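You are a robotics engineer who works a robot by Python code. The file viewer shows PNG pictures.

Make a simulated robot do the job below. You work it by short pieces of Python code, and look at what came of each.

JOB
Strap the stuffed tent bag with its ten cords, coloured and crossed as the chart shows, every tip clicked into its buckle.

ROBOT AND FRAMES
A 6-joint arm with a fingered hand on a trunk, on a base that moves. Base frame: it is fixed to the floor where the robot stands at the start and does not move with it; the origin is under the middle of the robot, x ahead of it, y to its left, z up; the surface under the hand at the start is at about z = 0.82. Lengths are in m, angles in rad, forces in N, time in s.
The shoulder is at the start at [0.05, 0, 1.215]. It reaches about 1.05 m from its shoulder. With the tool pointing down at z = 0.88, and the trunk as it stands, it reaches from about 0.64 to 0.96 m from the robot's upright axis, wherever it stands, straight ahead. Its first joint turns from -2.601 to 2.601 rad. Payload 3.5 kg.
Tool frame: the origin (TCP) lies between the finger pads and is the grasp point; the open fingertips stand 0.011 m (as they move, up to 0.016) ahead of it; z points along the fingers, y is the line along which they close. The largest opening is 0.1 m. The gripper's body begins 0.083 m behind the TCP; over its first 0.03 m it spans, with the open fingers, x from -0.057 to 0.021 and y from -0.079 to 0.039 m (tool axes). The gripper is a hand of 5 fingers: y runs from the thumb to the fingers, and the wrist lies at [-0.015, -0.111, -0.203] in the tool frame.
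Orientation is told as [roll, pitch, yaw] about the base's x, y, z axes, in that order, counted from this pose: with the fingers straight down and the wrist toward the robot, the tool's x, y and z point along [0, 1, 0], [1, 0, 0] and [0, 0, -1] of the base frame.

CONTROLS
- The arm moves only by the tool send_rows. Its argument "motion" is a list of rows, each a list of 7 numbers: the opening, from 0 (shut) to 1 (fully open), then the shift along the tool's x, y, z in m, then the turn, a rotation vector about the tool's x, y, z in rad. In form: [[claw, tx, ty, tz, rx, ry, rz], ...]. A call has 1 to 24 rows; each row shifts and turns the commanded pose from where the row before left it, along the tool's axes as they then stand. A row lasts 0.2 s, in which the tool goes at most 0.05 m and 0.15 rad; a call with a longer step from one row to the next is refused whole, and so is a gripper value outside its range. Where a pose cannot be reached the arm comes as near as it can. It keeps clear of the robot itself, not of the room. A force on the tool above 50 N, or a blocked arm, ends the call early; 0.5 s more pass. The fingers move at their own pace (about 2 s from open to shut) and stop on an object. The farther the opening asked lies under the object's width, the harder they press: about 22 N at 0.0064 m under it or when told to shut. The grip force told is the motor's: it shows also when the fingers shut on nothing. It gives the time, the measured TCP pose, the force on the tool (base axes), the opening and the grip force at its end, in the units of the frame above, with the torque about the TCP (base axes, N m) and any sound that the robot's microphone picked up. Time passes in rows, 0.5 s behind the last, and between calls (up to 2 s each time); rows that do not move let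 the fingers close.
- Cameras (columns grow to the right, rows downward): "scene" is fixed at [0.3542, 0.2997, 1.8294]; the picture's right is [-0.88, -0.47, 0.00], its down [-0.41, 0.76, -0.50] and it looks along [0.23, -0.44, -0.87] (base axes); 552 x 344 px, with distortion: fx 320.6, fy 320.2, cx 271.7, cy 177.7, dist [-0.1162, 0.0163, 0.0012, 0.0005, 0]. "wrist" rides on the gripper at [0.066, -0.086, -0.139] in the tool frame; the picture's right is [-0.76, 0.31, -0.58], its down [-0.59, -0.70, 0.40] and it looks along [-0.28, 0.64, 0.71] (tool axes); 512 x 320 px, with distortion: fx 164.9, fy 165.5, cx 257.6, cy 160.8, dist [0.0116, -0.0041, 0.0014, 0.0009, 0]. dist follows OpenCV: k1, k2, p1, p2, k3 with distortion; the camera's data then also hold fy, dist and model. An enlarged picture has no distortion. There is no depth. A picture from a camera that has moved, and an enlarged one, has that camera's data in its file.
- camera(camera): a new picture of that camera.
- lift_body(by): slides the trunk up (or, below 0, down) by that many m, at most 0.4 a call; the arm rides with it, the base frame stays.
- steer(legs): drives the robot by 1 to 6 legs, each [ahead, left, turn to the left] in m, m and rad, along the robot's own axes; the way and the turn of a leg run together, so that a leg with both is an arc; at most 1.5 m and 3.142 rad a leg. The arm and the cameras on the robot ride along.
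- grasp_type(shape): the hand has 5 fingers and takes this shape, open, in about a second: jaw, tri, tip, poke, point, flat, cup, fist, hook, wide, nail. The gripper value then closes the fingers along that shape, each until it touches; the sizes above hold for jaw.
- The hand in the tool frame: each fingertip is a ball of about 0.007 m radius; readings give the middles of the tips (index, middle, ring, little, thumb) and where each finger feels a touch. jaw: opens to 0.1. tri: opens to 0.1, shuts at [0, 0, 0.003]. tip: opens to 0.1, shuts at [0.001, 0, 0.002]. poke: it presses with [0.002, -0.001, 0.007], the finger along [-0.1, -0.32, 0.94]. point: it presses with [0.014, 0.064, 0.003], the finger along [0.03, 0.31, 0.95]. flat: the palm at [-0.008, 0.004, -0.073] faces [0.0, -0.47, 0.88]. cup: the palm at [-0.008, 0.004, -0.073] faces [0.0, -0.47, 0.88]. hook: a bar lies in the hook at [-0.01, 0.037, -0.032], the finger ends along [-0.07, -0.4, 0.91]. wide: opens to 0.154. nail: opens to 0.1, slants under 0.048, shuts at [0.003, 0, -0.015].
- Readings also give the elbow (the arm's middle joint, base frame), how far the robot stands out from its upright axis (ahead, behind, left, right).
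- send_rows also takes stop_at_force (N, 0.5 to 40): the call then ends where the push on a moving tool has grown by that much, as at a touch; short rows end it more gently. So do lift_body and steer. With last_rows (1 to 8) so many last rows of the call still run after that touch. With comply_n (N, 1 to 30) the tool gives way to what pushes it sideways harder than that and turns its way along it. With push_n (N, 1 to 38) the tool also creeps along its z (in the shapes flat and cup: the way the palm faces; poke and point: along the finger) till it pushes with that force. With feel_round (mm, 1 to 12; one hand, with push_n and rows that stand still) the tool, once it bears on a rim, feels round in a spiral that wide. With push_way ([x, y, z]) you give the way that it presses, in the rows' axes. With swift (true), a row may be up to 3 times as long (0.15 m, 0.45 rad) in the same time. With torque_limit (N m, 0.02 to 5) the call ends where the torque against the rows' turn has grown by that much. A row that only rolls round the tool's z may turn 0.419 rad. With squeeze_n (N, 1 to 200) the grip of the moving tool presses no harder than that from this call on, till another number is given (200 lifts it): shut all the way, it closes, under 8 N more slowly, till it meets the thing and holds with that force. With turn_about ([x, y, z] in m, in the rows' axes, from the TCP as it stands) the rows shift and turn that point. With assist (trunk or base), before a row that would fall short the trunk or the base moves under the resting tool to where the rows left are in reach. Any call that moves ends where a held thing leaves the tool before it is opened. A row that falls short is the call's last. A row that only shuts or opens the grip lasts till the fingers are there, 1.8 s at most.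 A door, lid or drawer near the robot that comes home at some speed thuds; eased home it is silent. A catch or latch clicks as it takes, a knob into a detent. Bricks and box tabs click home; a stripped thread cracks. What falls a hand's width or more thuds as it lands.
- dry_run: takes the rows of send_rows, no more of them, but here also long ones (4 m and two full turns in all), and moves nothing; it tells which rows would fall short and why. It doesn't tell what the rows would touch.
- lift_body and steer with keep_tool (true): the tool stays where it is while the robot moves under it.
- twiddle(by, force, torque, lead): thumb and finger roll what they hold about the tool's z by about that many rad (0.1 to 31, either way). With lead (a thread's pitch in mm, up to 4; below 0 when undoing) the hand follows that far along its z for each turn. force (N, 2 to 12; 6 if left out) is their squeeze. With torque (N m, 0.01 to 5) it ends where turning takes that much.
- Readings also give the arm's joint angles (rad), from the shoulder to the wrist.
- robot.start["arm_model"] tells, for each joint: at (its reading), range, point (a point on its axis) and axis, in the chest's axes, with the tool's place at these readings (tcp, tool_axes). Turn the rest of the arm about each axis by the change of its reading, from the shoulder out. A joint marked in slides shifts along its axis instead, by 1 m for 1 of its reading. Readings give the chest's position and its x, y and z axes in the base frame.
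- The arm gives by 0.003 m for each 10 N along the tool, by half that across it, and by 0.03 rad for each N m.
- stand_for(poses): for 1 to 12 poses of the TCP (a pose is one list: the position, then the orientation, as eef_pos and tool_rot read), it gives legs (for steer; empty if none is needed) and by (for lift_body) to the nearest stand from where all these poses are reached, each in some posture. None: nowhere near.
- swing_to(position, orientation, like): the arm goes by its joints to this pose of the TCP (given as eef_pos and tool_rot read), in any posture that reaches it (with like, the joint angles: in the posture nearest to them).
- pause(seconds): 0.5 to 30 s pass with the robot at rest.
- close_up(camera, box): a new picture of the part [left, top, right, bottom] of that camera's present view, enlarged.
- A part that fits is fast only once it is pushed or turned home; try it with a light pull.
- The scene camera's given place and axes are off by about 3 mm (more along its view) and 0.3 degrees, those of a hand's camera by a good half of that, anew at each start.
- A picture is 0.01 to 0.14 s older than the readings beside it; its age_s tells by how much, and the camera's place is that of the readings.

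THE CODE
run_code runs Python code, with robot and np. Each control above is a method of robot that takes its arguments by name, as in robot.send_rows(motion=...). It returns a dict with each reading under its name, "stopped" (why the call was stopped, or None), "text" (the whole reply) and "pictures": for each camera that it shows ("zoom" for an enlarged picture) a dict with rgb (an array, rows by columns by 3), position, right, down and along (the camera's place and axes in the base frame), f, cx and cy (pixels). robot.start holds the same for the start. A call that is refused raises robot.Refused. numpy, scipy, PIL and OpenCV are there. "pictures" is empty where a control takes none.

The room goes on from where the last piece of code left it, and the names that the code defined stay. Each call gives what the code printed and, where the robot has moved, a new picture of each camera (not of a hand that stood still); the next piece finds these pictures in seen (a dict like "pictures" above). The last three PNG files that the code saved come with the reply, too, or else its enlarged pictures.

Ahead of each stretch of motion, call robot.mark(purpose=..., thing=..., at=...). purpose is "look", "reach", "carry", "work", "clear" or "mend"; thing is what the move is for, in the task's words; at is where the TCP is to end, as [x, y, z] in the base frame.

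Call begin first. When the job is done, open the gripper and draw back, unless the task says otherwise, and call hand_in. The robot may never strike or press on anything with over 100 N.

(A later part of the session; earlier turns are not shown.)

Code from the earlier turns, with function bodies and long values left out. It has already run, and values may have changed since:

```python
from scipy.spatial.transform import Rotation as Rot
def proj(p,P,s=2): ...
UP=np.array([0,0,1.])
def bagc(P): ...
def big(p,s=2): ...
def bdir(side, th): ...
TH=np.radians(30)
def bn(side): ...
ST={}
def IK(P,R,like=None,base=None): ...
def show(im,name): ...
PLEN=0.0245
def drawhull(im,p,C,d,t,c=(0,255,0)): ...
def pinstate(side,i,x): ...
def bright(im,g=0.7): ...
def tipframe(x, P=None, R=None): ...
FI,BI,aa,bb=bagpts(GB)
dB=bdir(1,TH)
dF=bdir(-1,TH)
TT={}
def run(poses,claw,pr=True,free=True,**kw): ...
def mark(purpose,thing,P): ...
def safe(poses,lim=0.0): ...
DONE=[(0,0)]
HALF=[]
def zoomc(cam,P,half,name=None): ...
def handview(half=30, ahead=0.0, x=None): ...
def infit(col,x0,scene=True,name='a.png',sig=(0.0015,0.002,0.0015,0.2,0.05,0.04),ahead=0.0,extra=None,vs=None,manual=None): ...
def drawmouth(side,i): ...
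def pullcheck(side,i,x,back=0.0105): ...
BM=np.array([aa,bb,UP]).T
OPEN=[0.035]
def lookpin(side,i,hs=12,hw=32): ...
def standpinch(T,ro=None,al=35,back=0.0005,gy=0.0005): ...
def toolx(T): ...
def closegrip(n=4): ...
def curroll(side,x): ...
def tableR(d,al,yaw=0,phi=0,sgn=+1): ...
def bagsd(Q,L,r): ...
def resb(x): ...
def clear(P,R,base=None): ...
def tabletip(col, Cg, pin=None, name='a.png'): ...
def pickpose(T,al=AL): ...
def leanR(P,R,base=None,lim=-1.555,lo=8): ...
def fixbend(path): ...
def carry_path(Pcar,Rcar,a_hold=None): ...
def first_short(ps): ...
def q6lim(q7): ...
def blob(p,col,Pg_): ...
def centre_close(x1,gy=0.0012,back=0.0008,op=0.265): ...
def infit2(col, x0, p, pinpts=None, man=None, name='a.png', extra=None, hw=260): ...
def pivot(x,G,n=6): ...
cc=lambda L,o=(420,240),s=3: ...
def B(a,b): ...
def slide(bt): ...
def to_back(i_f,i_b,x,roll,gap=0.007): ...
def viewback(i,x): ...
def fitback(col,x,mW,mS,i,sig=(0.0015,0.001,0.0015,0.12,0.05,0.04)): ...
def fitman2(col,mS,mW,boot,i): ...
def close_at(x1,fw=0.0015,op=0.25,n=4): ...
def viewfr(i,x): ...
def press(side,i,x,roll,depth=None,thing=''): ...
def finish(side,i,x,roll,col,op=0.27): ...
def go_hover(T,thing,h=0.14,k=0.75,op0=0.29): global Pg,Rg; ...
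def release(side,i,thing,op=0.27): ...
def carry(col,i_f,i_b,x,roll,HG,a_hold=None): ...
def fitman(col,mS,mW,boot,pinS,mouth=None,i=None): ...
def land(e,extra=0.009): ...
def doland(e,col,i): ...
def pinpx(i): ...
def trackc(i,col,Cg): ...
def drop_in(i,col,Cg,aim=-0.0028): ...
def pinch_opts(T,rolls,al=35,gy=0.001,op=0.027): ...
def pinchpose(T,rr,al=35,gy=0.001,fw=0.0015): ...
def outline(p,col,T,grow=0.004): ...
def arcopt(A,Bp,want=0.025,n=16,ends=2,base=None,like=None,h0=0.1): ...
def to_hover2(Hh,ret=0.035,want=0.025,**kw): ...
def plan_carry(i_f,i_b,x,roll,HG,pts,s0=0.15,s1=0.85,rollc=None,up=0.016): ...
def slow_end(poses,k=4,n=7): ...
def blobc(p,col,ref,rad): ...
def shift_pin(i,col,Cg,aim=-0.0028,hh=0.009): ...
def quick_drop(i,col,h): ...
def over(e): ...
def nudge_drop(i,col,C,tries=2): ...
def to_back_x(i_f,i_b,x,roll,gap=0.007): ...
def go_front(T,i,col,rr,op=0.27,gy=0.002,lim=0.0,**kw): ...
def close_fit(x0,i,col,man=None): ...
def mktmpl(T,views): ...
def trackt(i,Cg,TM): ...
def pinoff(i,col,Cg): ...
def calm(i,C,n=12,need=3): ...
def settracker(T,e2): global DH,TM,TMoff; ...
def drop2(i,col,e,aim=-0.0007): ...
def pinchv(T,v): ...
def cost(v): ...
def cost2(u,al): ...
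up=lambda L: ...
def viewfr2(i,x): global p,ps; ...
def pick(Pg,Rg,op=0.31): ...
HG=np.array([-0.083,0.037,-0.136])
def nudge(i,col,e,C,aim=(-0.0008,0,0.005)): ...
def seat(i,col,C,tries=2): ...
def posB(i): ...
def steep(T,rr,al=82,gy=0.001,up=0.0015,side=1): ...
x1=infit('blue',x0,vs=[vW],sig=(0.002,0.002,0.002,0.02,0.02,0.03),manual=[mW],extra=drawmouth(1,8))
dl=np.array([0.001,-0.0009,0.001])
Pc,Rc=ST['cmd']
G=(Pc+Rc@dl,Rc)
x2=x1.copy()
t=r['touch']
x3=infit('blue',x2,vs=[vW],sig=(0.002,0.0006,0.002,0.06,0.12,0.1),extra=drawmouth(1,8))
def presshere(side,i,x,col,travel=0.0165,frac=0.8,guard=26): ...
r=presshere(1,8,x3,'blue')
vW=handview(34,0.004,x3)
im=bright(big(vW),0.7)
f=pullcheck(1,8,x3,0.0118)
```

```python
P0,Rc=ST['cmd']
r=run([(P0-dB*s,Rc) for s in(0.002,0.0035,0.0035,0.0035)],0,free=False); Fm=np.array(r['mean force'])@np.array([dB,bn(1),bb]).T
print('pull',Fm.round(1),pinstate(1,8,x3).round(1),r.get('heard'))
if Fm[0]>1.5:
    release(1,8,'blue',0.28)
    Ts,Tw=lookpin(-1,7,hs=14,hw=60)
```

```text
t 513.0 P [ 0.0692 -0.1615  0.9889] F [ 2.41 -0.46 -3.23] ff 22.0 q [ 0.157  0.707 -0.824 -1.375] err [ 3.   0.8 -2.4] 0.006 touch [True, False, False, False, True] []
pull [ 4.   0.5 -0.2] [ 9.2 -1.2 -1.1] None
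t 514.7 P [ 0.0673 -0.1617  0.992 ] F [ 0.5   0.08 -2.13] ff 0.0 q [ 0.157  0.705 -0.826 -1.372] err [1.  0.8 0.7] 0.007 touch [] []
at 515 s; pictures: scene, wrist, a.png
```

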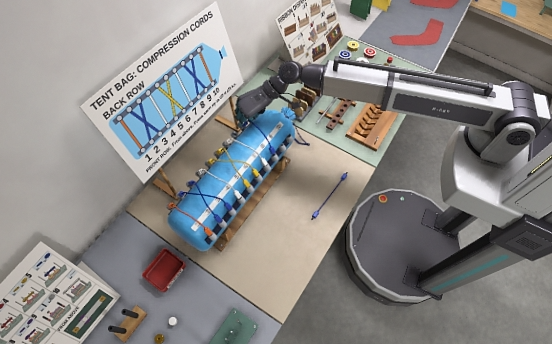

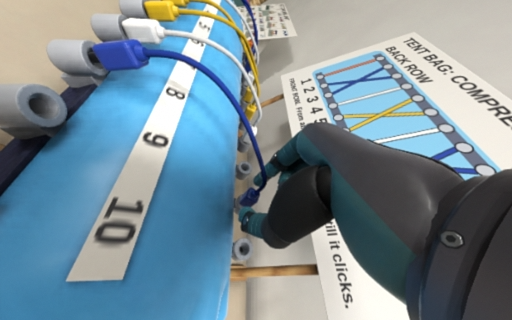

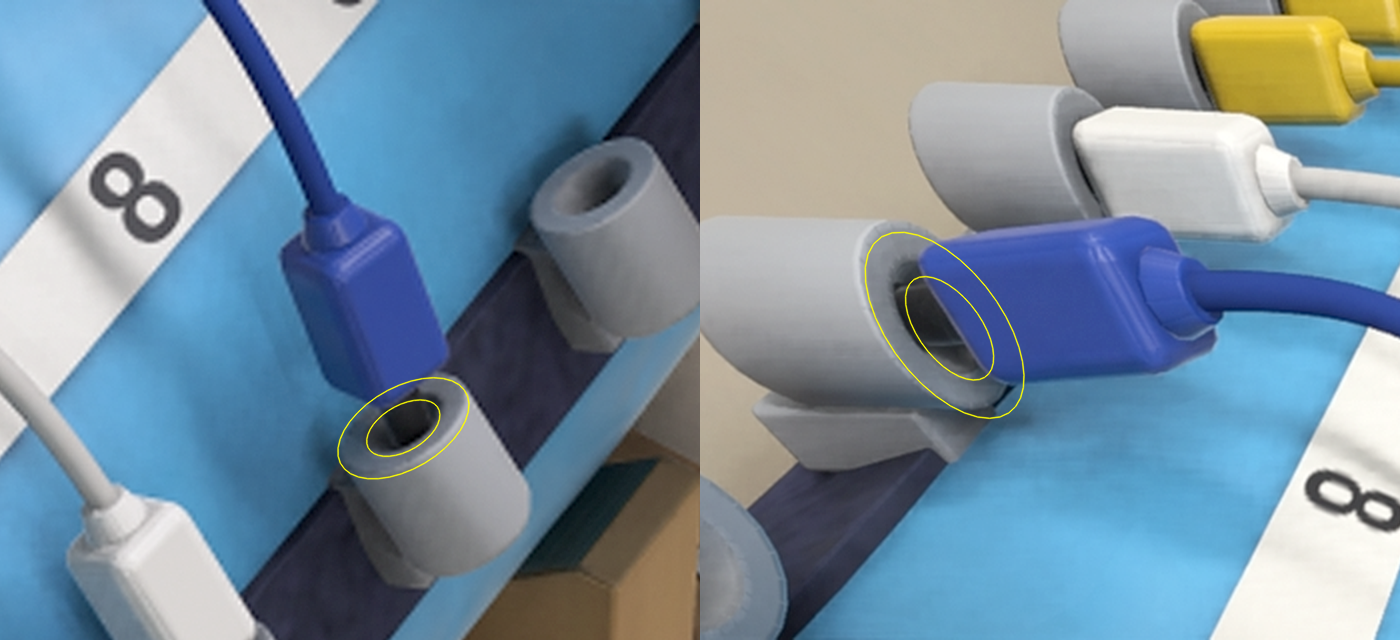

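```python
mS=[(281,258),(290,236),(362,208),(400,226),(420,280),(438,328),(448,360),(432,380),(400,398),(372,402),(335,384),(315,345),(295,295)]
mW=[(921,255),(940,238),(1000,229),(1080,221),(1135,217),(1165,228),(1215,340),(1195,360),(1160,373),(1090,378),(1000,381),(978,365),(950,315)]
T=fitman2('blue',mS,mW,((327,215),(1203,290)),7)
pinch_opts(T,[0,10,20,30])
```

```text
res mm 0.22 C [-0.071  -0.118   0.9905] d [-0.4353  0.1213 -0.8921] t [-0.8303  0.3289  0.4499] off [0.5 0.2 0.3 0.1]
pin [ 4.7  1.2 -0. ] tilt 8.0
block roll 19.0
0 [-0.34  1.47  0.    0.04  0.63 -0.77 -1.52] True clear {'bag': (13, 'ttip', 0), 'buckle': (13, 'ttip', 0), 'blocks': (14, 'itip', 0)}
10 [-0.4   1.49  0.    0.04  0.35 -0.73 -1.19] True clear {'bag': (11, 'itip', 0), 'buckle': (14, 'ttip', 0), 'blocks': (15, 'itip', 0)}
20 [-0.46  1.51  0.    0.05  0.06 -0.76 -0.85] True clear {'bag': (8, 'itip', 0), 'buckle': (15, 'ttip', 0), 'blocks': (10, 'imid', 0), 'cords': (12, 'imid', 0)}
30 [-0.52  1.53  0.    0.07 -0.19 -0.85 -0.56] True clear {'bag': (5, 'itip', 0), 'blocks': (6, 'imid', 0), 'cords': (7, 'imid', 0)}
at 515 s; pictures: a.png
```

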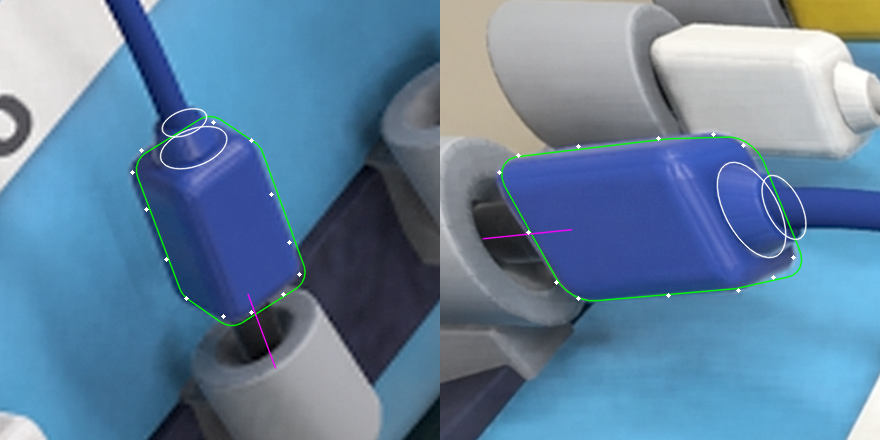

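```python
x0=go_front(T,7,'blue',13,op=0.26,gy=0.002)
```

```text
n 12 bad [] min [ 1.5    0.032  0.226 -0.876 -1.34 ] max [ 1.619  0.142  0.684 -0.735 -1.039] maxstep 0.08
clear {'bag': (10, 'itip', 11), 'buckle': (13, 'ttip', 11), 'blocks': (14, 'imid', 11), 'cords': (17, 'imid', 11)}
t 517.5 P [-0.0732 -0.1188  0.9927] F [ 0.2  0.5 -0.2] ff 0.1 q [ 0.045  0.258 -0.733 -1.082] err [-0.4  0.8  0.8] 0.003 touch [] []
[-0.5005  1.7398  2.239 ] [145.0446   0.0507   6.177 ] [-0.0003, 0.0207, 0.0042] [0.0, -0.0202, 0.0024]
at 517 s; pictures: scene, wrist, a.png
```

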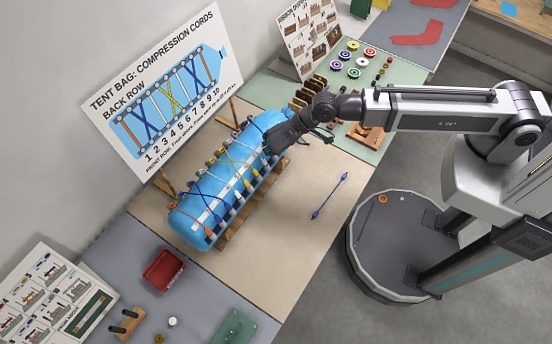

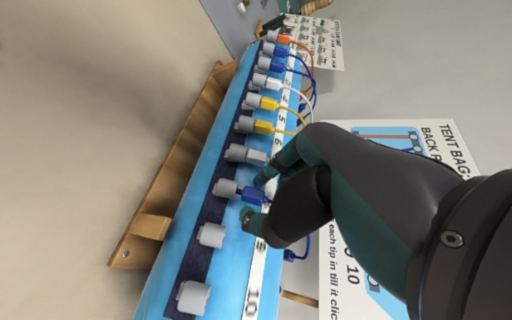

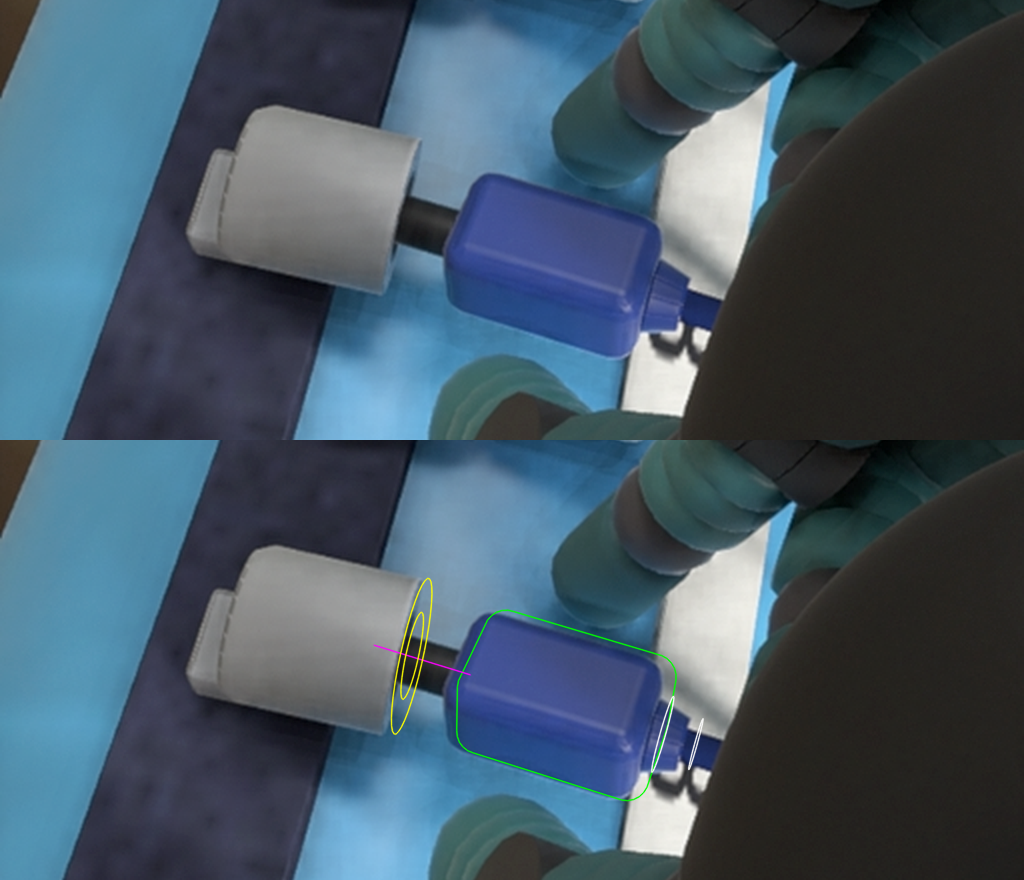

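```python
xf,p=close_fit(x0,7,'blue')
```

```text
t 519.6 P [-0.0727 -0.1186  0.993 ] F [ 0.39 -0.05  0.1 ] ff 21.5 q [ 0.045  0.258 -0.733 -1.082] err [0.3 0.7 0.8] 0.002 touch [True, False, False, False, True] []
touch ([0.002, 0.0124, 0.0031], [0.0013, -0.0022, 0.0014])
[0.0023, 0.0154, 0.0034] [0.0009, -0.0079, 0.0011]
fit rms 1.82 pts [(34, 13)] off [-0.  0.]
in hand [ 3.3  5.5 -0.2] [130.1  15.6   2.9] pin [18.5 -1.1 17.9]
[ 4.2032  0.0828 -2.4595] 18.233852108827836 [ 0.9473 -0.249  -0.2018]
at 520 s; pictures: scene, wrist, a.png, b.png
```

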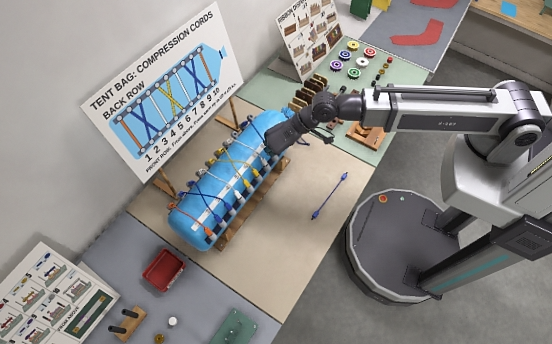

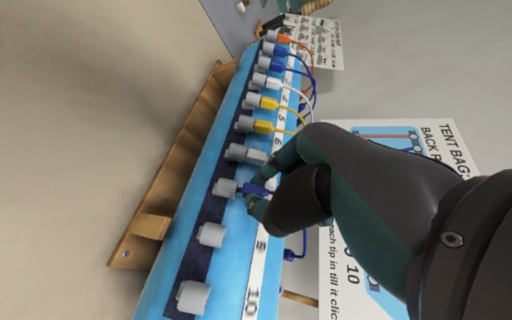

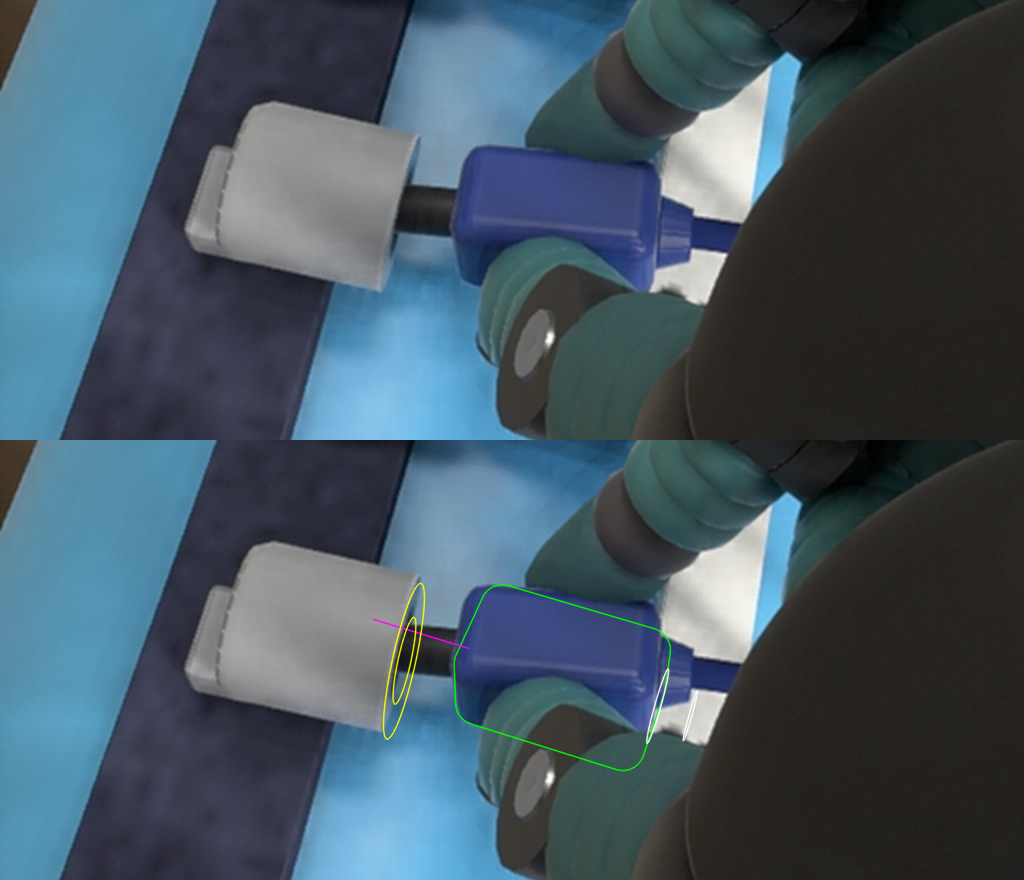

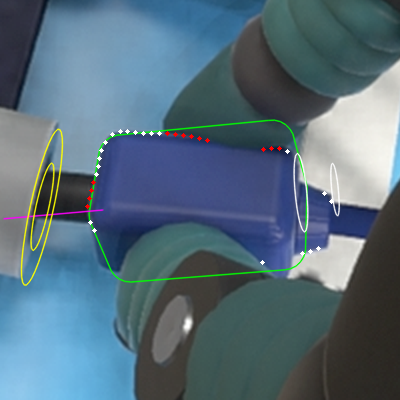

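```python
x1=x0.copy(); x1[:3]+=tipframe(x0,np.zeros(3),np.eye(3))[1]*0.0016; x1[1]=0.0051; x1[5]=0.03
print(proj(p,tipframe(x1)[0]), big(p).shape)
```

```text
[561.4182 336.205 ] (640, 1024, 3)
at 520 s; pictures: none, as the robot has not moved
```

```python
man=[(u,v+100) for u,v in[(452,225),(456,190),(463,160),(478,146),(520,147),(570,152),(620,159),(650,165),(660,185),(658,260),(652,285),(457,260),(468,281)]]
xf=infit2('blue',x1,p,pinpts=[(405,309),(450,311)],man=man,extra=drawmouth(-1,7))
print(pinstate(-1,7,xf),np.degrees(curroll(-1,xf)),tipframe(xf)[1]@np.array([dF,bn(-1),bb]).T)
```

```text
rms 0.86 in hand [2.5 5.2 1.5] [138.    8.    1.8] pin [20.6  1.8 17.7]
[5.4734 0.667  0.8092] 15.899944616446996 [ 0.9867 -0.1572 -0.0412]
at 520 s; pictures: a.png
```

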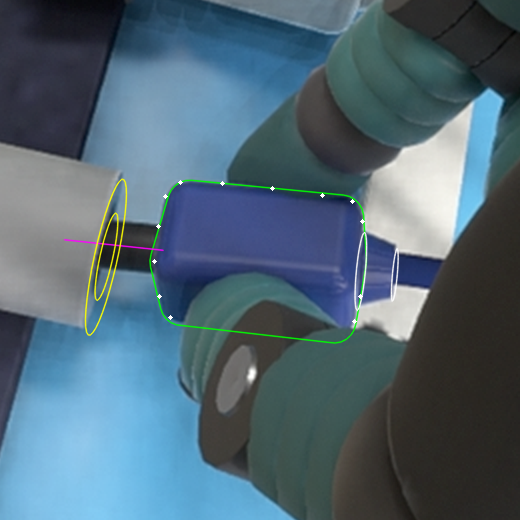

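```python
vS=zoomc('scene',FI[7]-dF*0.012,13); im=bright(big(vS),0.7); im2=im.copy(); drawhull(im2,vS,*tipframe(xf)); drawmouth(-1,7)(im2,vS); show(np.hstack([im[:,250:850],im2[:,250:850]]),'a.png')
```

```text
at 520 s; pictures: a.png
```

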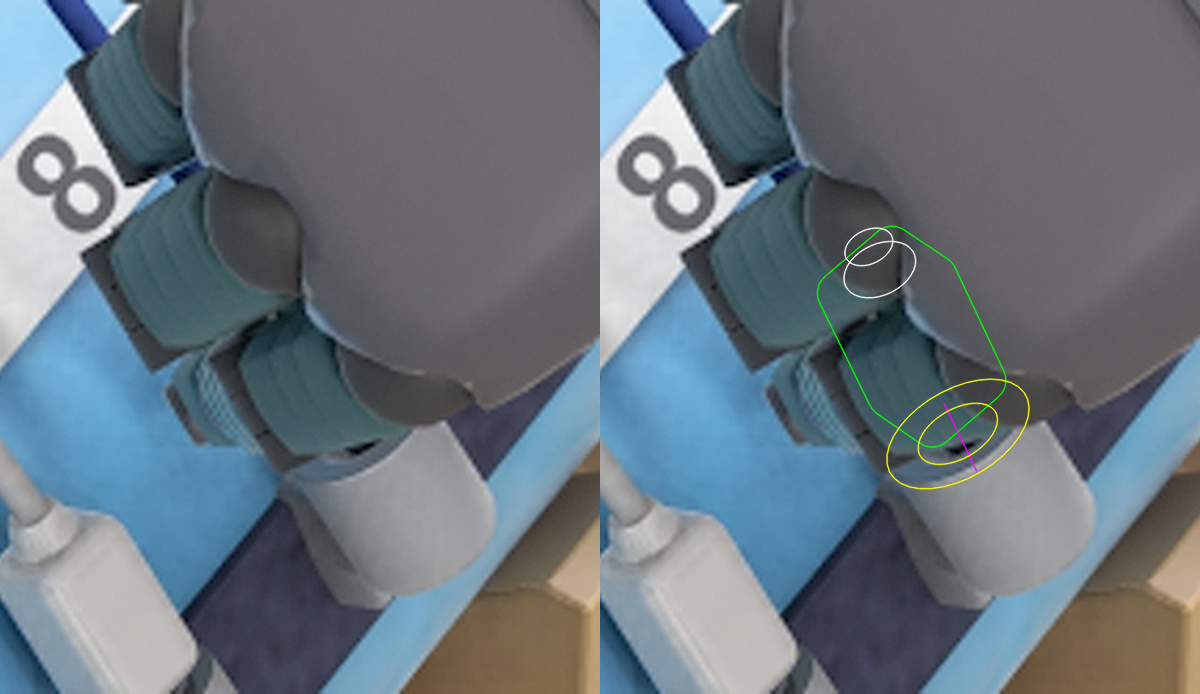

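```python
ok=finish(-1,7,xf,np.radians(14),'blue',op=0.29); print(ok)
p=viewfr(7,xf)
```

```text
clear {'bag': (5, 'itip', 0), 'buckle': (7, 'ttip', 0)}
t 522.0 P [-0.0727 -0.1208  0.9823] F [ 5.73 -1.34 13.17] ff 21.9 q [ 0.065  0.398 -0.855 -1.114] err [ 3.  -0.6  4.6] 0.009 touch [True, False, False, False, True] ['heard: snap']
pin [14.9 -0.4 -0.1] F [-14.3   1.5  -0.8]
pull: pin [ 9.9  1.1 -1.4] F [ 2.4  3.8 -4.2] None
t 525.5 P [-0.0719 -0.1201  0.9866] F [-0.49 -0.31 -0.06] ff 0.0 q [ 0.07   0.387 -0.89  -1.115] err [-2.7  0.7 -2.3] 0.017 touch [] []
True
at 525 s; pictures: scene, wrist, a.png
```

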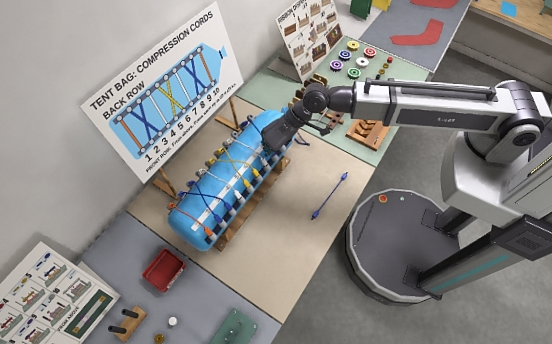

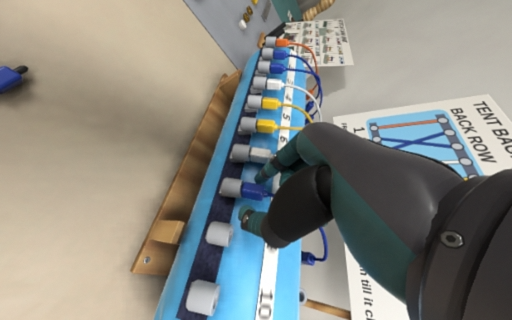

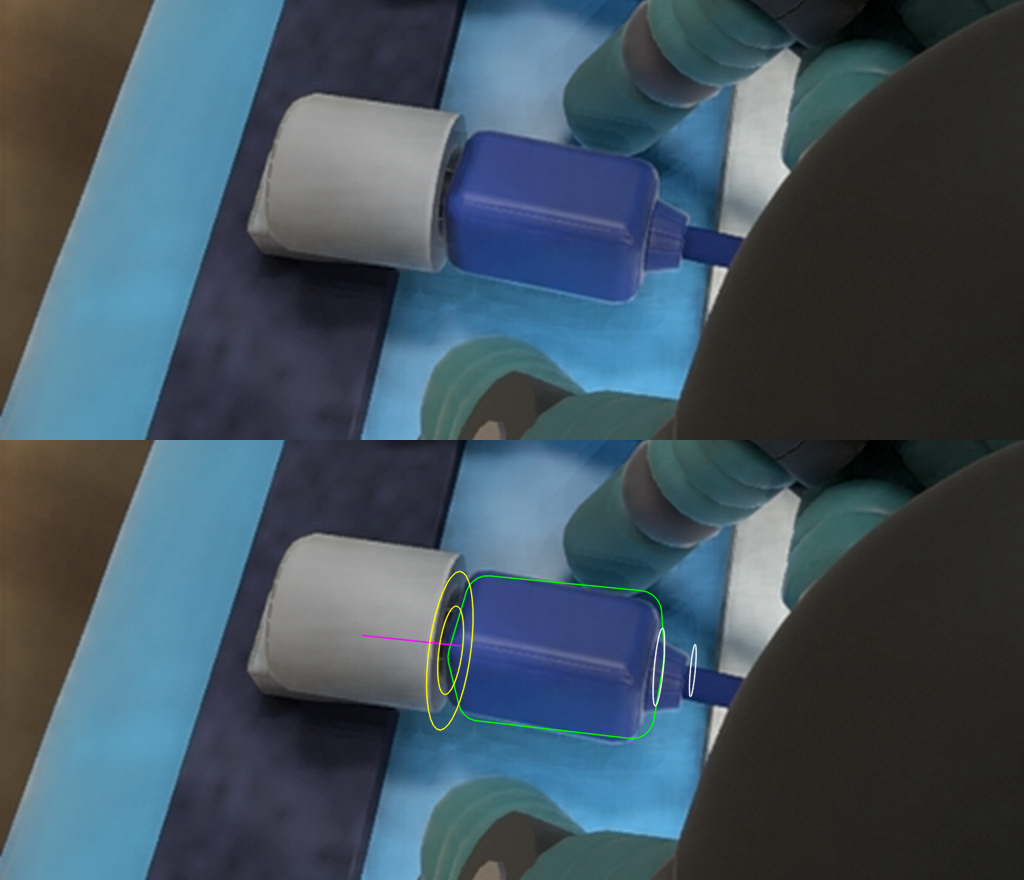

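```python
HALF.clear(); DONE.append((7,8))
T=tabletip('blue',TT['B2']); print(bagc(T[0]),T[1]@BM)
```

```text
dir diff -2.2
[-0.29   -0.2605  0.828 ] [-0.0628 -0.998   0.    ]
[-0.29   -0.2605  0.828 ] [-0.0628 -0.998   0.    ]
at 525 s; pictures: a.png
```

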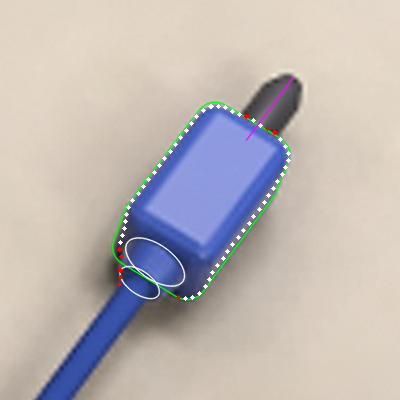

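```python
col='blue'; i_f,i_b=8,7; roll=np.radians(9)
TT['B2']=T; Pg,Rg=pickpose(T); Hh=(Pg-Rg[:,2]*0.012+UP*0.014,Rg); OPEN[0]=0.029
print(IK(Pg,Rg).round(3),IK(*Hh).round(3))
poses=to_hover2(Hh); print(safe(poses),len(poses))
for P,R in poses: print(bagc(P).round(3),IK(P,R)[[1,3,4,5,6]].round(2))
```

```text
[-0.875  1.064  0.     0.015 -0.982 -1.514  1.031] [-0.886  1.11   0.     0.012 -0.975 -1.547  0.997]
n 16 bad [] min [ 1.11   0.012 -0.975 -1.547 -1.088] max [ 1.561  0.063  0.378 -0.902  0.997] maxstep 0.16
clear {'table': (23, 'itip', 14), 'bag': (21, 'itip', 0), 'buckle': (22, 'itip', 1), 'blocks': (5, 'itip', 0), 'cords': (8, 'itip', 0)}
True 16
[-0.075 -0.119  1.004] [ 1.54  0.06  0.38 -0.9  -1.09]
[-0.102 -0.119  1.005] [ 1.56  0.05  0.29 -0.97 -0.94]
[-0.128 -0.122  0.986] [ 1.54  0.05  0.2  -1.01 -0.78]
[-0.153 -0.128  0.966] [ 1.52  0.04  0.1  -1.06 -0.62]
[-0.175 -0.136  0.948] [ 1.49  0.04 -0.01 -1.11 -0.46]
[-0.194 -0.145  0.931] [ 1.46  0.03 -0.12 -1.15 -0.31]
[-0.21  -0.156  0.916] [ 1.43  0.03 -0.23 -1.2  -0.16]
[-0.223 -0.167  0.903] [ 1.4   0.03 -0.34 -1.24 -0.01]
[-0.235 -0.179  0.891] [ 1.36  0.03 -0.45 -1.29  0.13]
[-0.245 -0.19   0.881] [ 1.32  0.03 -0.55 -1.33  0.27]
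[-0.255 -0.202  0.873] [ 1.28  0.03 -0.65 -1.38  0.42]
[-0.264 -0.214  0.866] [ 1.24  0.02 -0.74 -1.42  0.56]
[-0.274 -0.226  0.861] [ 1.2   0.02 -0.83 -1.46  0.71]
[-0.282 -0.238  0.856] [ 1.15  0.02 -0.9  -1.5   0.85]
[-0.288 -0.246  0.854] [ 1.12  0.01 -0.95 -1.53  0.95]
[-0.29  -0.25   0.854] [ 1.11  0.01 -0.98 -1.55  1.  ]
at 525 s; pictures: scene, wrist
```

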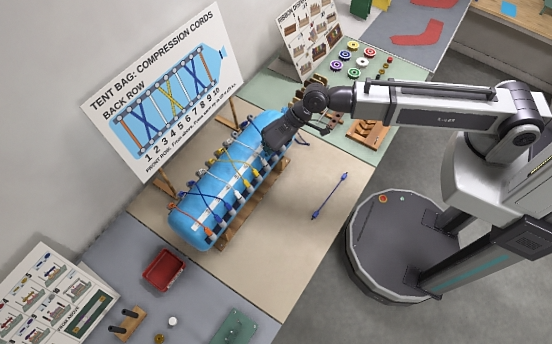

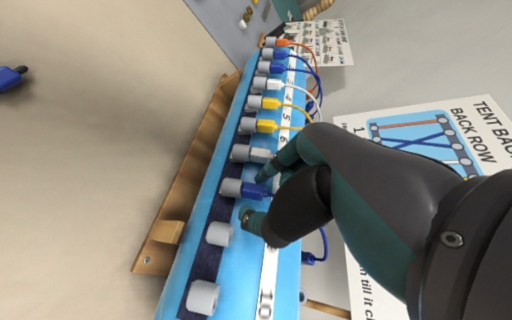

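```python
mark('reach','blue cord tip on the table',Pg)
r=run(poses,[0.29]*2+[0.31]*(len(poses)-2))
p=handview(45); im=bright(big(p),0.85); drawhull(im,p,*T); show(im,'a.png')
```

```text
t 529.1 P [-0.2893 -0.2488  0.8557] F [-0.9 -0.1  0.2] ff 0.1 q [ 0.012 -0.974 -1.546  0.997] err [1.1 0.7 2.1] 0.004 touch [] []
at 529 s; pictures: scene, wrist, a.png
```

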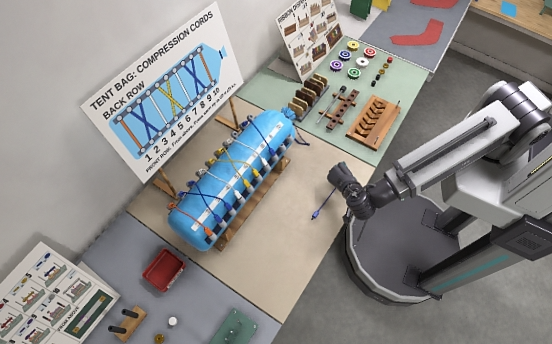

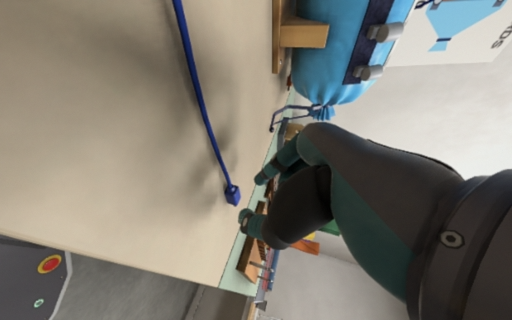

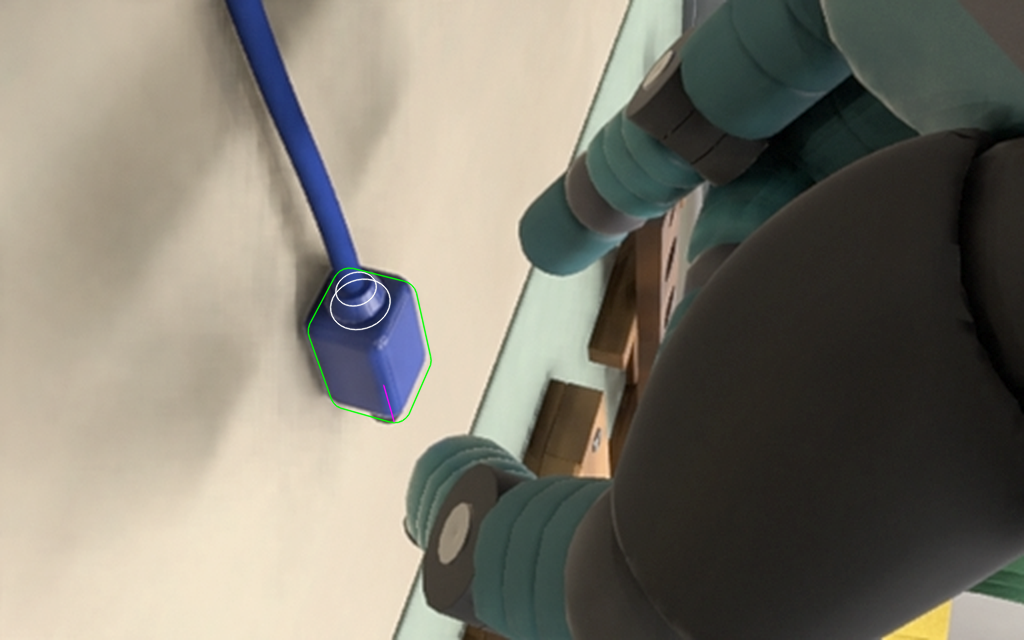

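```python
r=pick(Pg+UP*0.0001,Rg)
t=r['touch']; xh=np.array([0.0023,(t[0][1]+t[4][1])/2,0.0038,np.radians(49),np.radians(1),0])
p=handview(30,0,xh); im=bright(big(p),0.85); drawhull(im,p,*tipframe(xh)); show(im,'a.png'); print(xh,toolx(T))
```

```text
t 533.5 P [-0.2912 -0.2586  0.8312] F [-0.07 -0.06  0.2 ] ff 21.8 q [ 0.017 -0.979 -1.513  1.03 ] err [-0.3  0.3 -0.8] 0.002 touch [True, False, False, False, True] []
([0.0012, 0.0088, 0.0022], [-0.0004, -0.0051, 0.0019]) [0.0011, 0.0129, 0.0026] [0.0004, -0.0099, 0.0022]
[0.0023 0.0019 0.0038 0.8552 0.0175 0.    ] [ 0.0012  0.0013  0.0035  0.871   0.0012 -0.001 ]
at 533 s; pictures: scene, wrist, a.png
```

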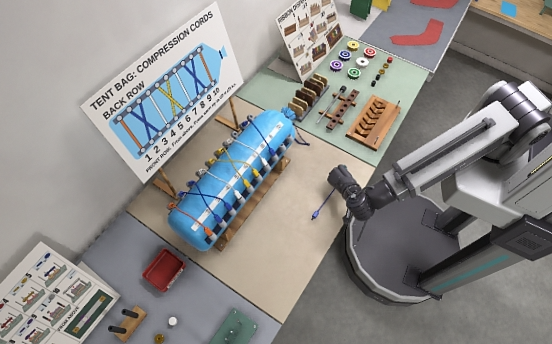

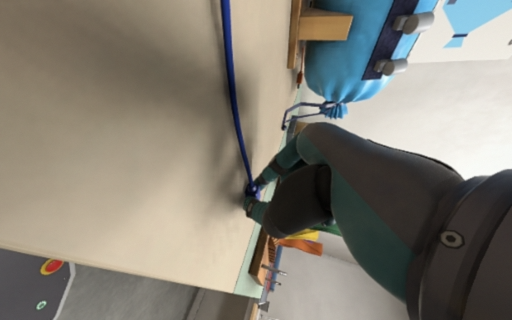

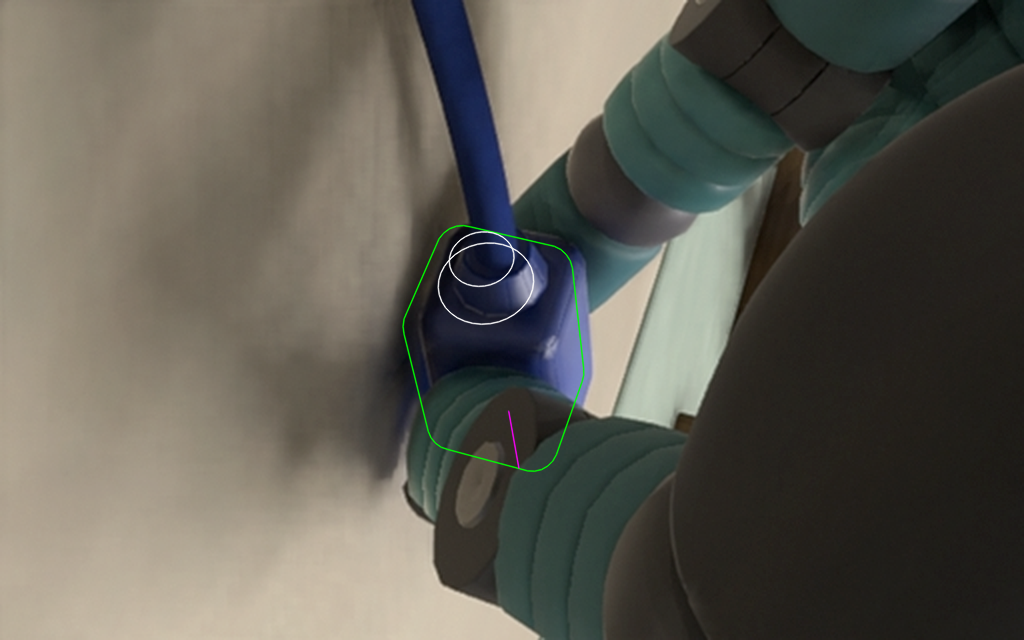

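```python
xh=np.array([0.0015,0.0019,0.0034,np.radians(49.5),np.radians(1),0]); OPEN[0]=0.0135
print(HG)
HG=np.array([-0.09,0.035,-0.132])
poses=slow_end(plan_carry(i_f,i_b,xh,roll,HG,[(-0.29,-0.235,0.95),(-0.25,-0.17,1.06),(-0.15,-0.19,1.135)],s0=0.12,s1=0.85,up=0.014,rollc=np.radians(14)),4,7)
print(safe(poses),len(poses))
for P,R in poses: print(bagc(P).round(3),IK(P,R)[[1,3,4,5,6]].round(2),(-tipframe(xh,P,R)[1]@BM).round(2))
```

```text
[-0.083  0.037 -0.136]
lean 8.0
n 25 bad [] min [ 1.101  0.004 -0.978 -1.796 -1.153] max [ 1.764  0.182  0.739 -1.434  1.002] maxstep 0.15
clear {'table': (21, 'itip', 0)}
True 25
[-0.29  -0.254  0.851] [ 1.1   0.01 -0.98 -1.54  1.  ] [ 0.05  1.   -0.01]
[-0.286 -0.244  0.889] [ 1.18  0.   -0.97 -1.59  0.93] [ 0.05  1.   -0.01]
[-0.28  -0.234  0.921] [ 1.28  0.01 -0.89 -1.64  0.78] [0.06 1.   0.  ]
[-0.273 -0.227  0.944] [ 1.37  0.02 -0.79 -1.68  0.64] [0.07 1.   0.02]
[-0.264 -0.22   0.967] [ 1.44  0.03 -0.69 -1.72  0.5 ] [0.07 1.   0.06]
[-0.254 -0.213  0.989] [ 1.51  0.04 -0.59 -1.75  0.37] [0.06 0.99 0.12]
[-0.242 -0.207  1.01 ] [ 1.57  0.06 -0.48 -1.77  0.24] [0.04 0.98 0.19]
[-0.227 -0.202  1.03 ] [ 1.62  0.07 -0.37 -1.79  0.13] [0.02 0.96 0.27]
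[-0.212 -0.198  1.047] [ 1.66  0.08 -0.26 -1.8   0.02] [-0.01  0.93  0.37]
[-0.195 -0.195  1.064] [ 1.7   0.1  -0.15 -1.79 -0.09] [-0.04  0.88  0.47]
[-0.178 -0.193  1.077] [ 1.72  0.11 -0.04 -1.78 -0.19] [-0.08  0.82  0.57]
[-0.16  -0.192  1.089] [ 1.74  0.12  0.07 -1.75 -0.29] [-0.12  0.74  0.66]
[-0.141 -0.192  1.099] [ 1.76  0.12  0.17 -1.72 -0.4 ] [-0.18  0.65  0.74]
[-0.123 -0.192  1.107] [ 1.76  0.13  0.27 -1.68 -0.51] [-0.24  0.54  0.8 ]
[-0.105 -0.192  1.114] [ 1.76  0.13  0.37 -1.64 -0.63] [-0.31  0.43  0.85]
[-0.087 -0.192  1.118] [ 1.76  0.14  0.46 -1.59 -0.75] [-0.38  0.32  0.87]
[-0.07  -0.193  1.121] [ 1.75  0.14  0.56 -1.54 -0.87] [-0.46  0.2   0.86]
[-0.054 -0.194  1.123] [ 1.74  0.14  0.65 -1.49 -1.  ] [-0.54  0.1   0.83]
[-0.04  -0.195  1.123] [ 1.73  0.14  0.7  -1.46 -1.08] [-0.59  0.04  0.81]
[-0.027 -0.195  1.123] [ 1.72  0.15  0.73 -1.44 -1.13] [-0.61  0.    0.79]
[-0.015 -0.195  1.121] [ 1.71  0.16  0.74 -1.44 -1.14] [-0.61  0.    0.79]
[-0.005 -0.196  1.12 ] [ 1.71  0.17  0.74 -1.44 -1.15] [-0.62  0.    0.79]
[ 0.003 -0.196  1.119] [ 1.71  0.18  0.74 -1.44 -1.15] [-0.62 -0.    0.79]
[ 0.007 -0.196  1.118] [ 1.7   0.18  0.74 -1.43 -1.15] [-0.62 -0.    0.79]
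[ 0.009 -0.196  1.118] [ 1.7   0.18  0.74 -1.43 -1.15] [-0.62 -0.    0.79]
at 533 s; pictures: scene, wrist
```

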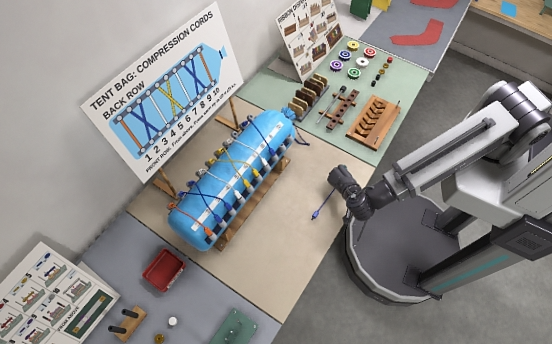

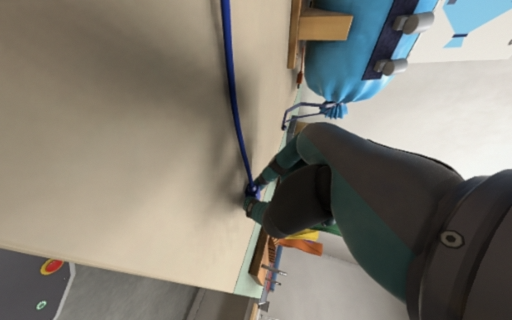

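```python
HG=np.array([-0.087,0.036,-0.136])
poses=slow_end(plan_carry(i_f,i_b,xh,roll,HG,[(-0.29,-0.235,0.95),(-0.25,-0.17,1.06),(-0.15,-0.19,1.138)],s0=0.12,s1=0.85,up=0.014,rollc=np.radians(14)),4,6)
if len(poses)>24: poses=poses[:23]+poses[-1:]
if safe(poses):
    mark('carry','blue cord, free tip to front buckle 9',poses[-1][0]); r=run(poses,0)
```

```text
lean 8.0
n 24 bad [] min [ 1.101  0.004 -0.978 -1.797 -1.149] max [ 1.769  0.179  0.739 -1.44   1.002] maxstep 0.15
clear {'table': (21, 'itip', 0)}
t 538.8 P [ 0.0055 -0.1961  1.1211] F [-0.1 -0.1  0. ] ff 22.0 q [ 0.183  0.737 -1.443 -1.148] err [-0.2  0.9 -1. ] 0.007 touch [True, False, False, False, True] []
at 539 s; pictures: scene, wrist
```

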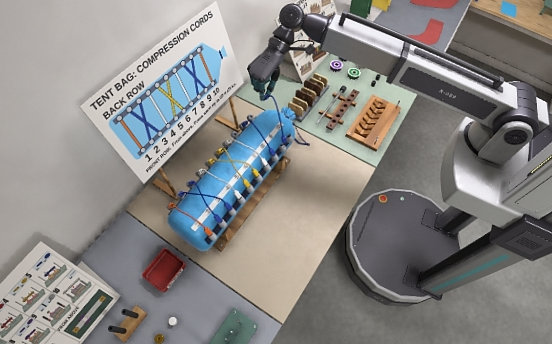

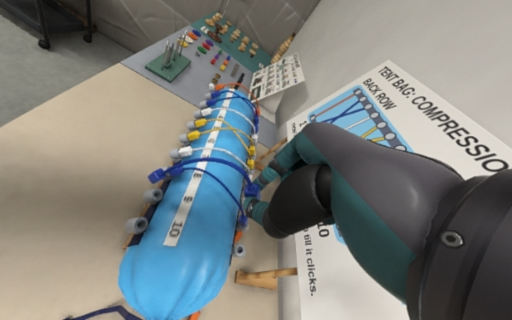

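```python
Ts,Tw=lookpin(-1,i_f,hs=14,hw=36)
```

```text
at 541 s; pictures: a.png
```

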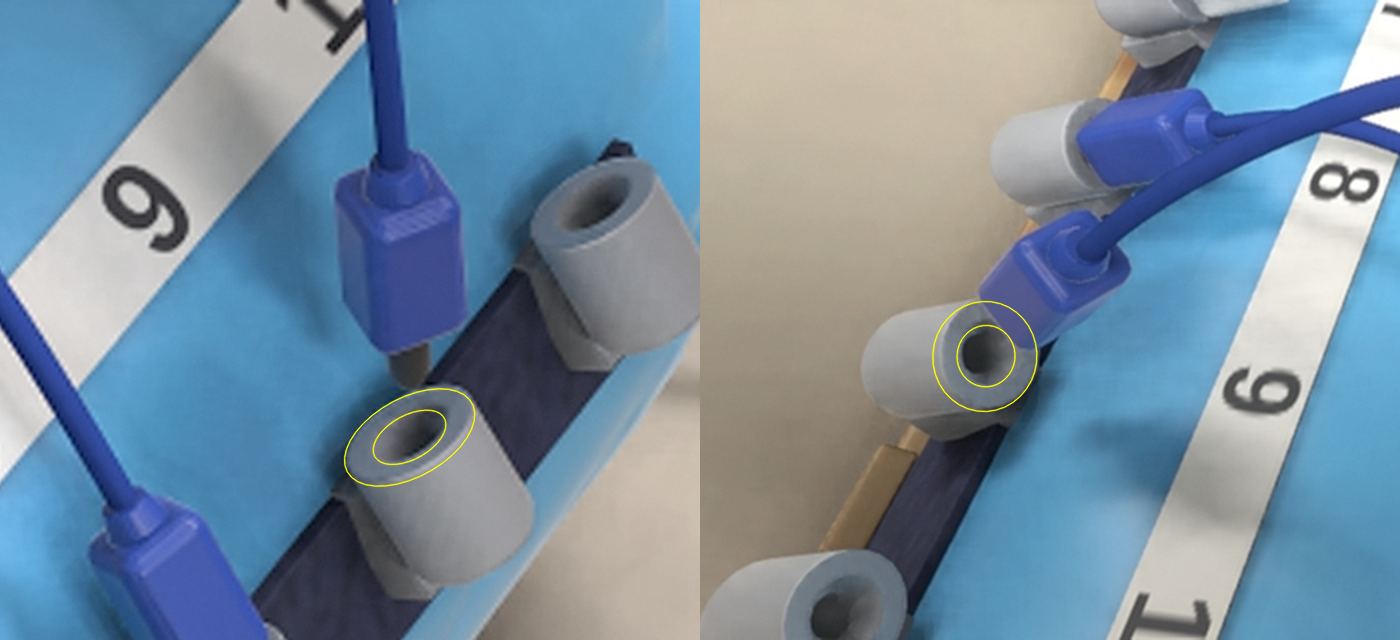

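```python
mS=[(335,185),(345,175),(415,152),(440,175),(458,200),(464,260),(466,315),(458,330),(425,342),(380,351),(362,335),(343,298),(338,240)]
mW=[(980,292),(995,268),(1018,240),(1050,223),(1080,211),(1122,250),(1131,272),(1100,298),(1070,322),(1033,348),(1010,335),(990,313)]
T,e2=fitman(col,mS,mW,((394,170),(1090,250)),(411,388),mouth=((410,436),(987,355)),i=i_f)
settracker(T,e2); okc,C=calm(i_f,T[0],need=2)
```

```text
res mm 0.23 C [-0.0742 -0.1619  1.0086] d [-0.1339  0.101  -0.9858] t [-0.8557  0.4899  0.1665] off [-0.8 -0.  -0.3  0. ]
mouth [-0.  -0.   0.2] pin-mouth [ 0.8  1.5 12.1] pin px [399.9436 387.1271] hang [-0.083  0.037 -0.137]
match [0.85, 0.71] [0.0001, 0.0001] 544.2 [ 7.1 -2.3  7.5] [0.0008, 0.0123, 0.0025] [0.0011, -0.01, 0.0013]
match [0.8, 0.76] [0.0002, 0.0002] 546.6 [ 9.1 -3.6  6.5] [0.0008, 0.0123, 0.0025] [0.0011, -0.01, 0.0013]
match [0.77, 0.75] [0.0002, 0.0002] 548.9 [10.  -4.1  5.8] [0.0008, 0.0123, 0.0025] [0.0011, -0.01, 0.0013]
match [0.76, 0.74] [0.0002, 0.0002] 551.1 [10.6 -4.2  5.4] [0.0008, 0.0123, 0.0025] [0.0011, -0.01, 0.0013]
match [0.9, 0.72] [0.0003, 0.0003] 553.5 [ 5.5 -1.2  9.1] [0.0008, 0.0123, 0.0025] [0.0001, -0.0106, 0.0032]
match [0.91, 0.71] [0.0002, 0.0002] 554.6 [ 5.2 -1.   9.2] [0.0008, 0.0123, 0.0025] [0.0001, -0.0106, 0.0032]
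match [0.88, 0.72] [0.0004, 0.0004] 555.9 [ 5.2 -1.   9.4] [0.0008, 0.0123, 0.0025] [0.0001, -0.0106, 0.0032]
at 557 s; pictures: scene, wrist, a.png
```

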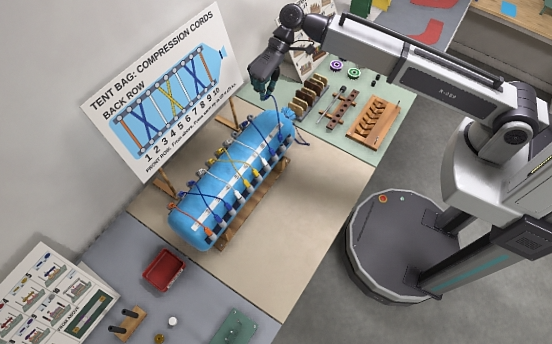

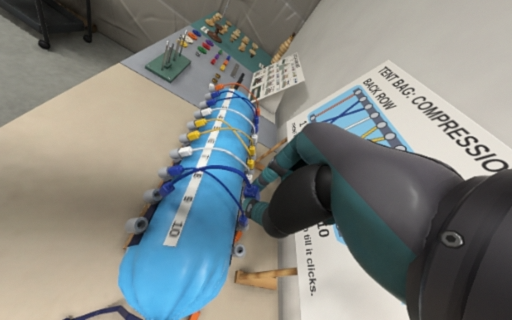

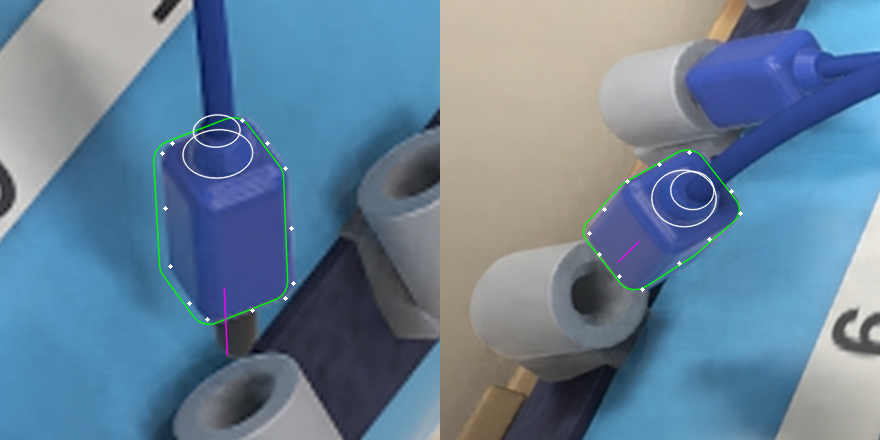

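```python
print(seat(i_f,col,C)); Ts,Tw=lookpin(-1,i_f,hs=14,hw=36)
```

```text
match [0.91, 0.79] [0.0004, 0.0004] pin-mouth [ 4.6  1.5 10.7]
t 559.8 P [ 0.001  -0.1984  1.1147] F [-0.8  0.3  0.2] ff 22.0 q [ 0.176  0.737 -1.438 -1.155] err [ 0.8 -0.3 -1.3] 0.004 touch [True, False, False, False, True] []
match [0.79, 0.83] [0.0006, 0.0006] 560.5 [ 1.2 -1.   1.6] [0.0008, 0.0123, 0.0025] [0.0012, -0.011, 0.0026]
match [0.78, 0.85] [0.0005, 0.0005] 562.9 [ 0.8 -1.6  2. ] [0.0008, 0.0123, 0.0025] [0.0012, -0.011, 0.0026]
match [0.8, 0.85] [0.0005, 0.0005] 563.7 [ 0.7 -1.5  1.7] [0.0008, 0.0123, 0.0025] [0.0012, -0.011, 0.0026]
match [0.78, 0.86] [0.0, 0.0] 566.1 [ 1.1 -5.3  0.4] [0.0008, 0.0123, 0.0025] [-0.0002, -0.0109, 0.002]
match [0.7, 0.6] [0.0003, 0.0003] 568.2 [ 4.9 -6.5 -1.6] [0.0008, 0.0123, 0.0025] [-0.0002, -0.0109, 0.002]
match [0.71, 0.61] [0.0003, 0.0003] 568.7 [ 5.  -6.6 -1.5] [0.0008, 0.0123, 0.0025] [-0.0002, -0.0109, 0.002]
match [0.71, 0.61] [0.0003, 0.0003] 569.2 [ 4.9 -6.5 -1.4] [0.0008, 0.0123, 0.0025] [-0.0002, -0.0109, 0.002]
match [0.71, 0.61] [0.0003, 0.0003] pin-mouth [ 4.9 -6.5 -1.4]
t 570.8 P [-0.0043 -0.1925  1.122 ] F [-0.6  0.  -0.2] ff 21.9 q [ 0.173  0.733 -1.44  -1.14 ] err [ 1.2 -0.9 -0.4] 0.004 touch [True, False, False, False, True] []
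match [0.73, 0.74] [0.0013, 0.0013] 571.5 [-0.3 -1.3  6.2] [0.0008, 0.0123, 0.0025] [-0.0002, -0.0109, 0.002]
match [0.73, 0.74] [0.0014, 0.0014] 572.0 [-0.3 -1.3  6.2] [0.0008, 0.0123, 0.0025] [-0.0002, -0.0109, 0.002]
match [0.73, 0.74] [0.0014, 0.0014] 572.5 [-0.3 -1.3  6.2] [0.0008, 0.0123, 0.0025] [-0.0002, -0.0109, 0.002]
match [0.73, 0.73] [0.0014, 0.0014] pin-mouth [-0.3 -1.3  6.2]
t 573.8 P [-0.0014 -0.1905  1.1047] F [ 1.   0.8 -0.5] ff 21.2 q [ 0.175  0.737 -1.421 -1.155] err [ 0.9 -0.3 -2. ] 0.003 touch [True, False, False, False, True] []
True
at 574 s; pictures: scene, wrist, a.png
```

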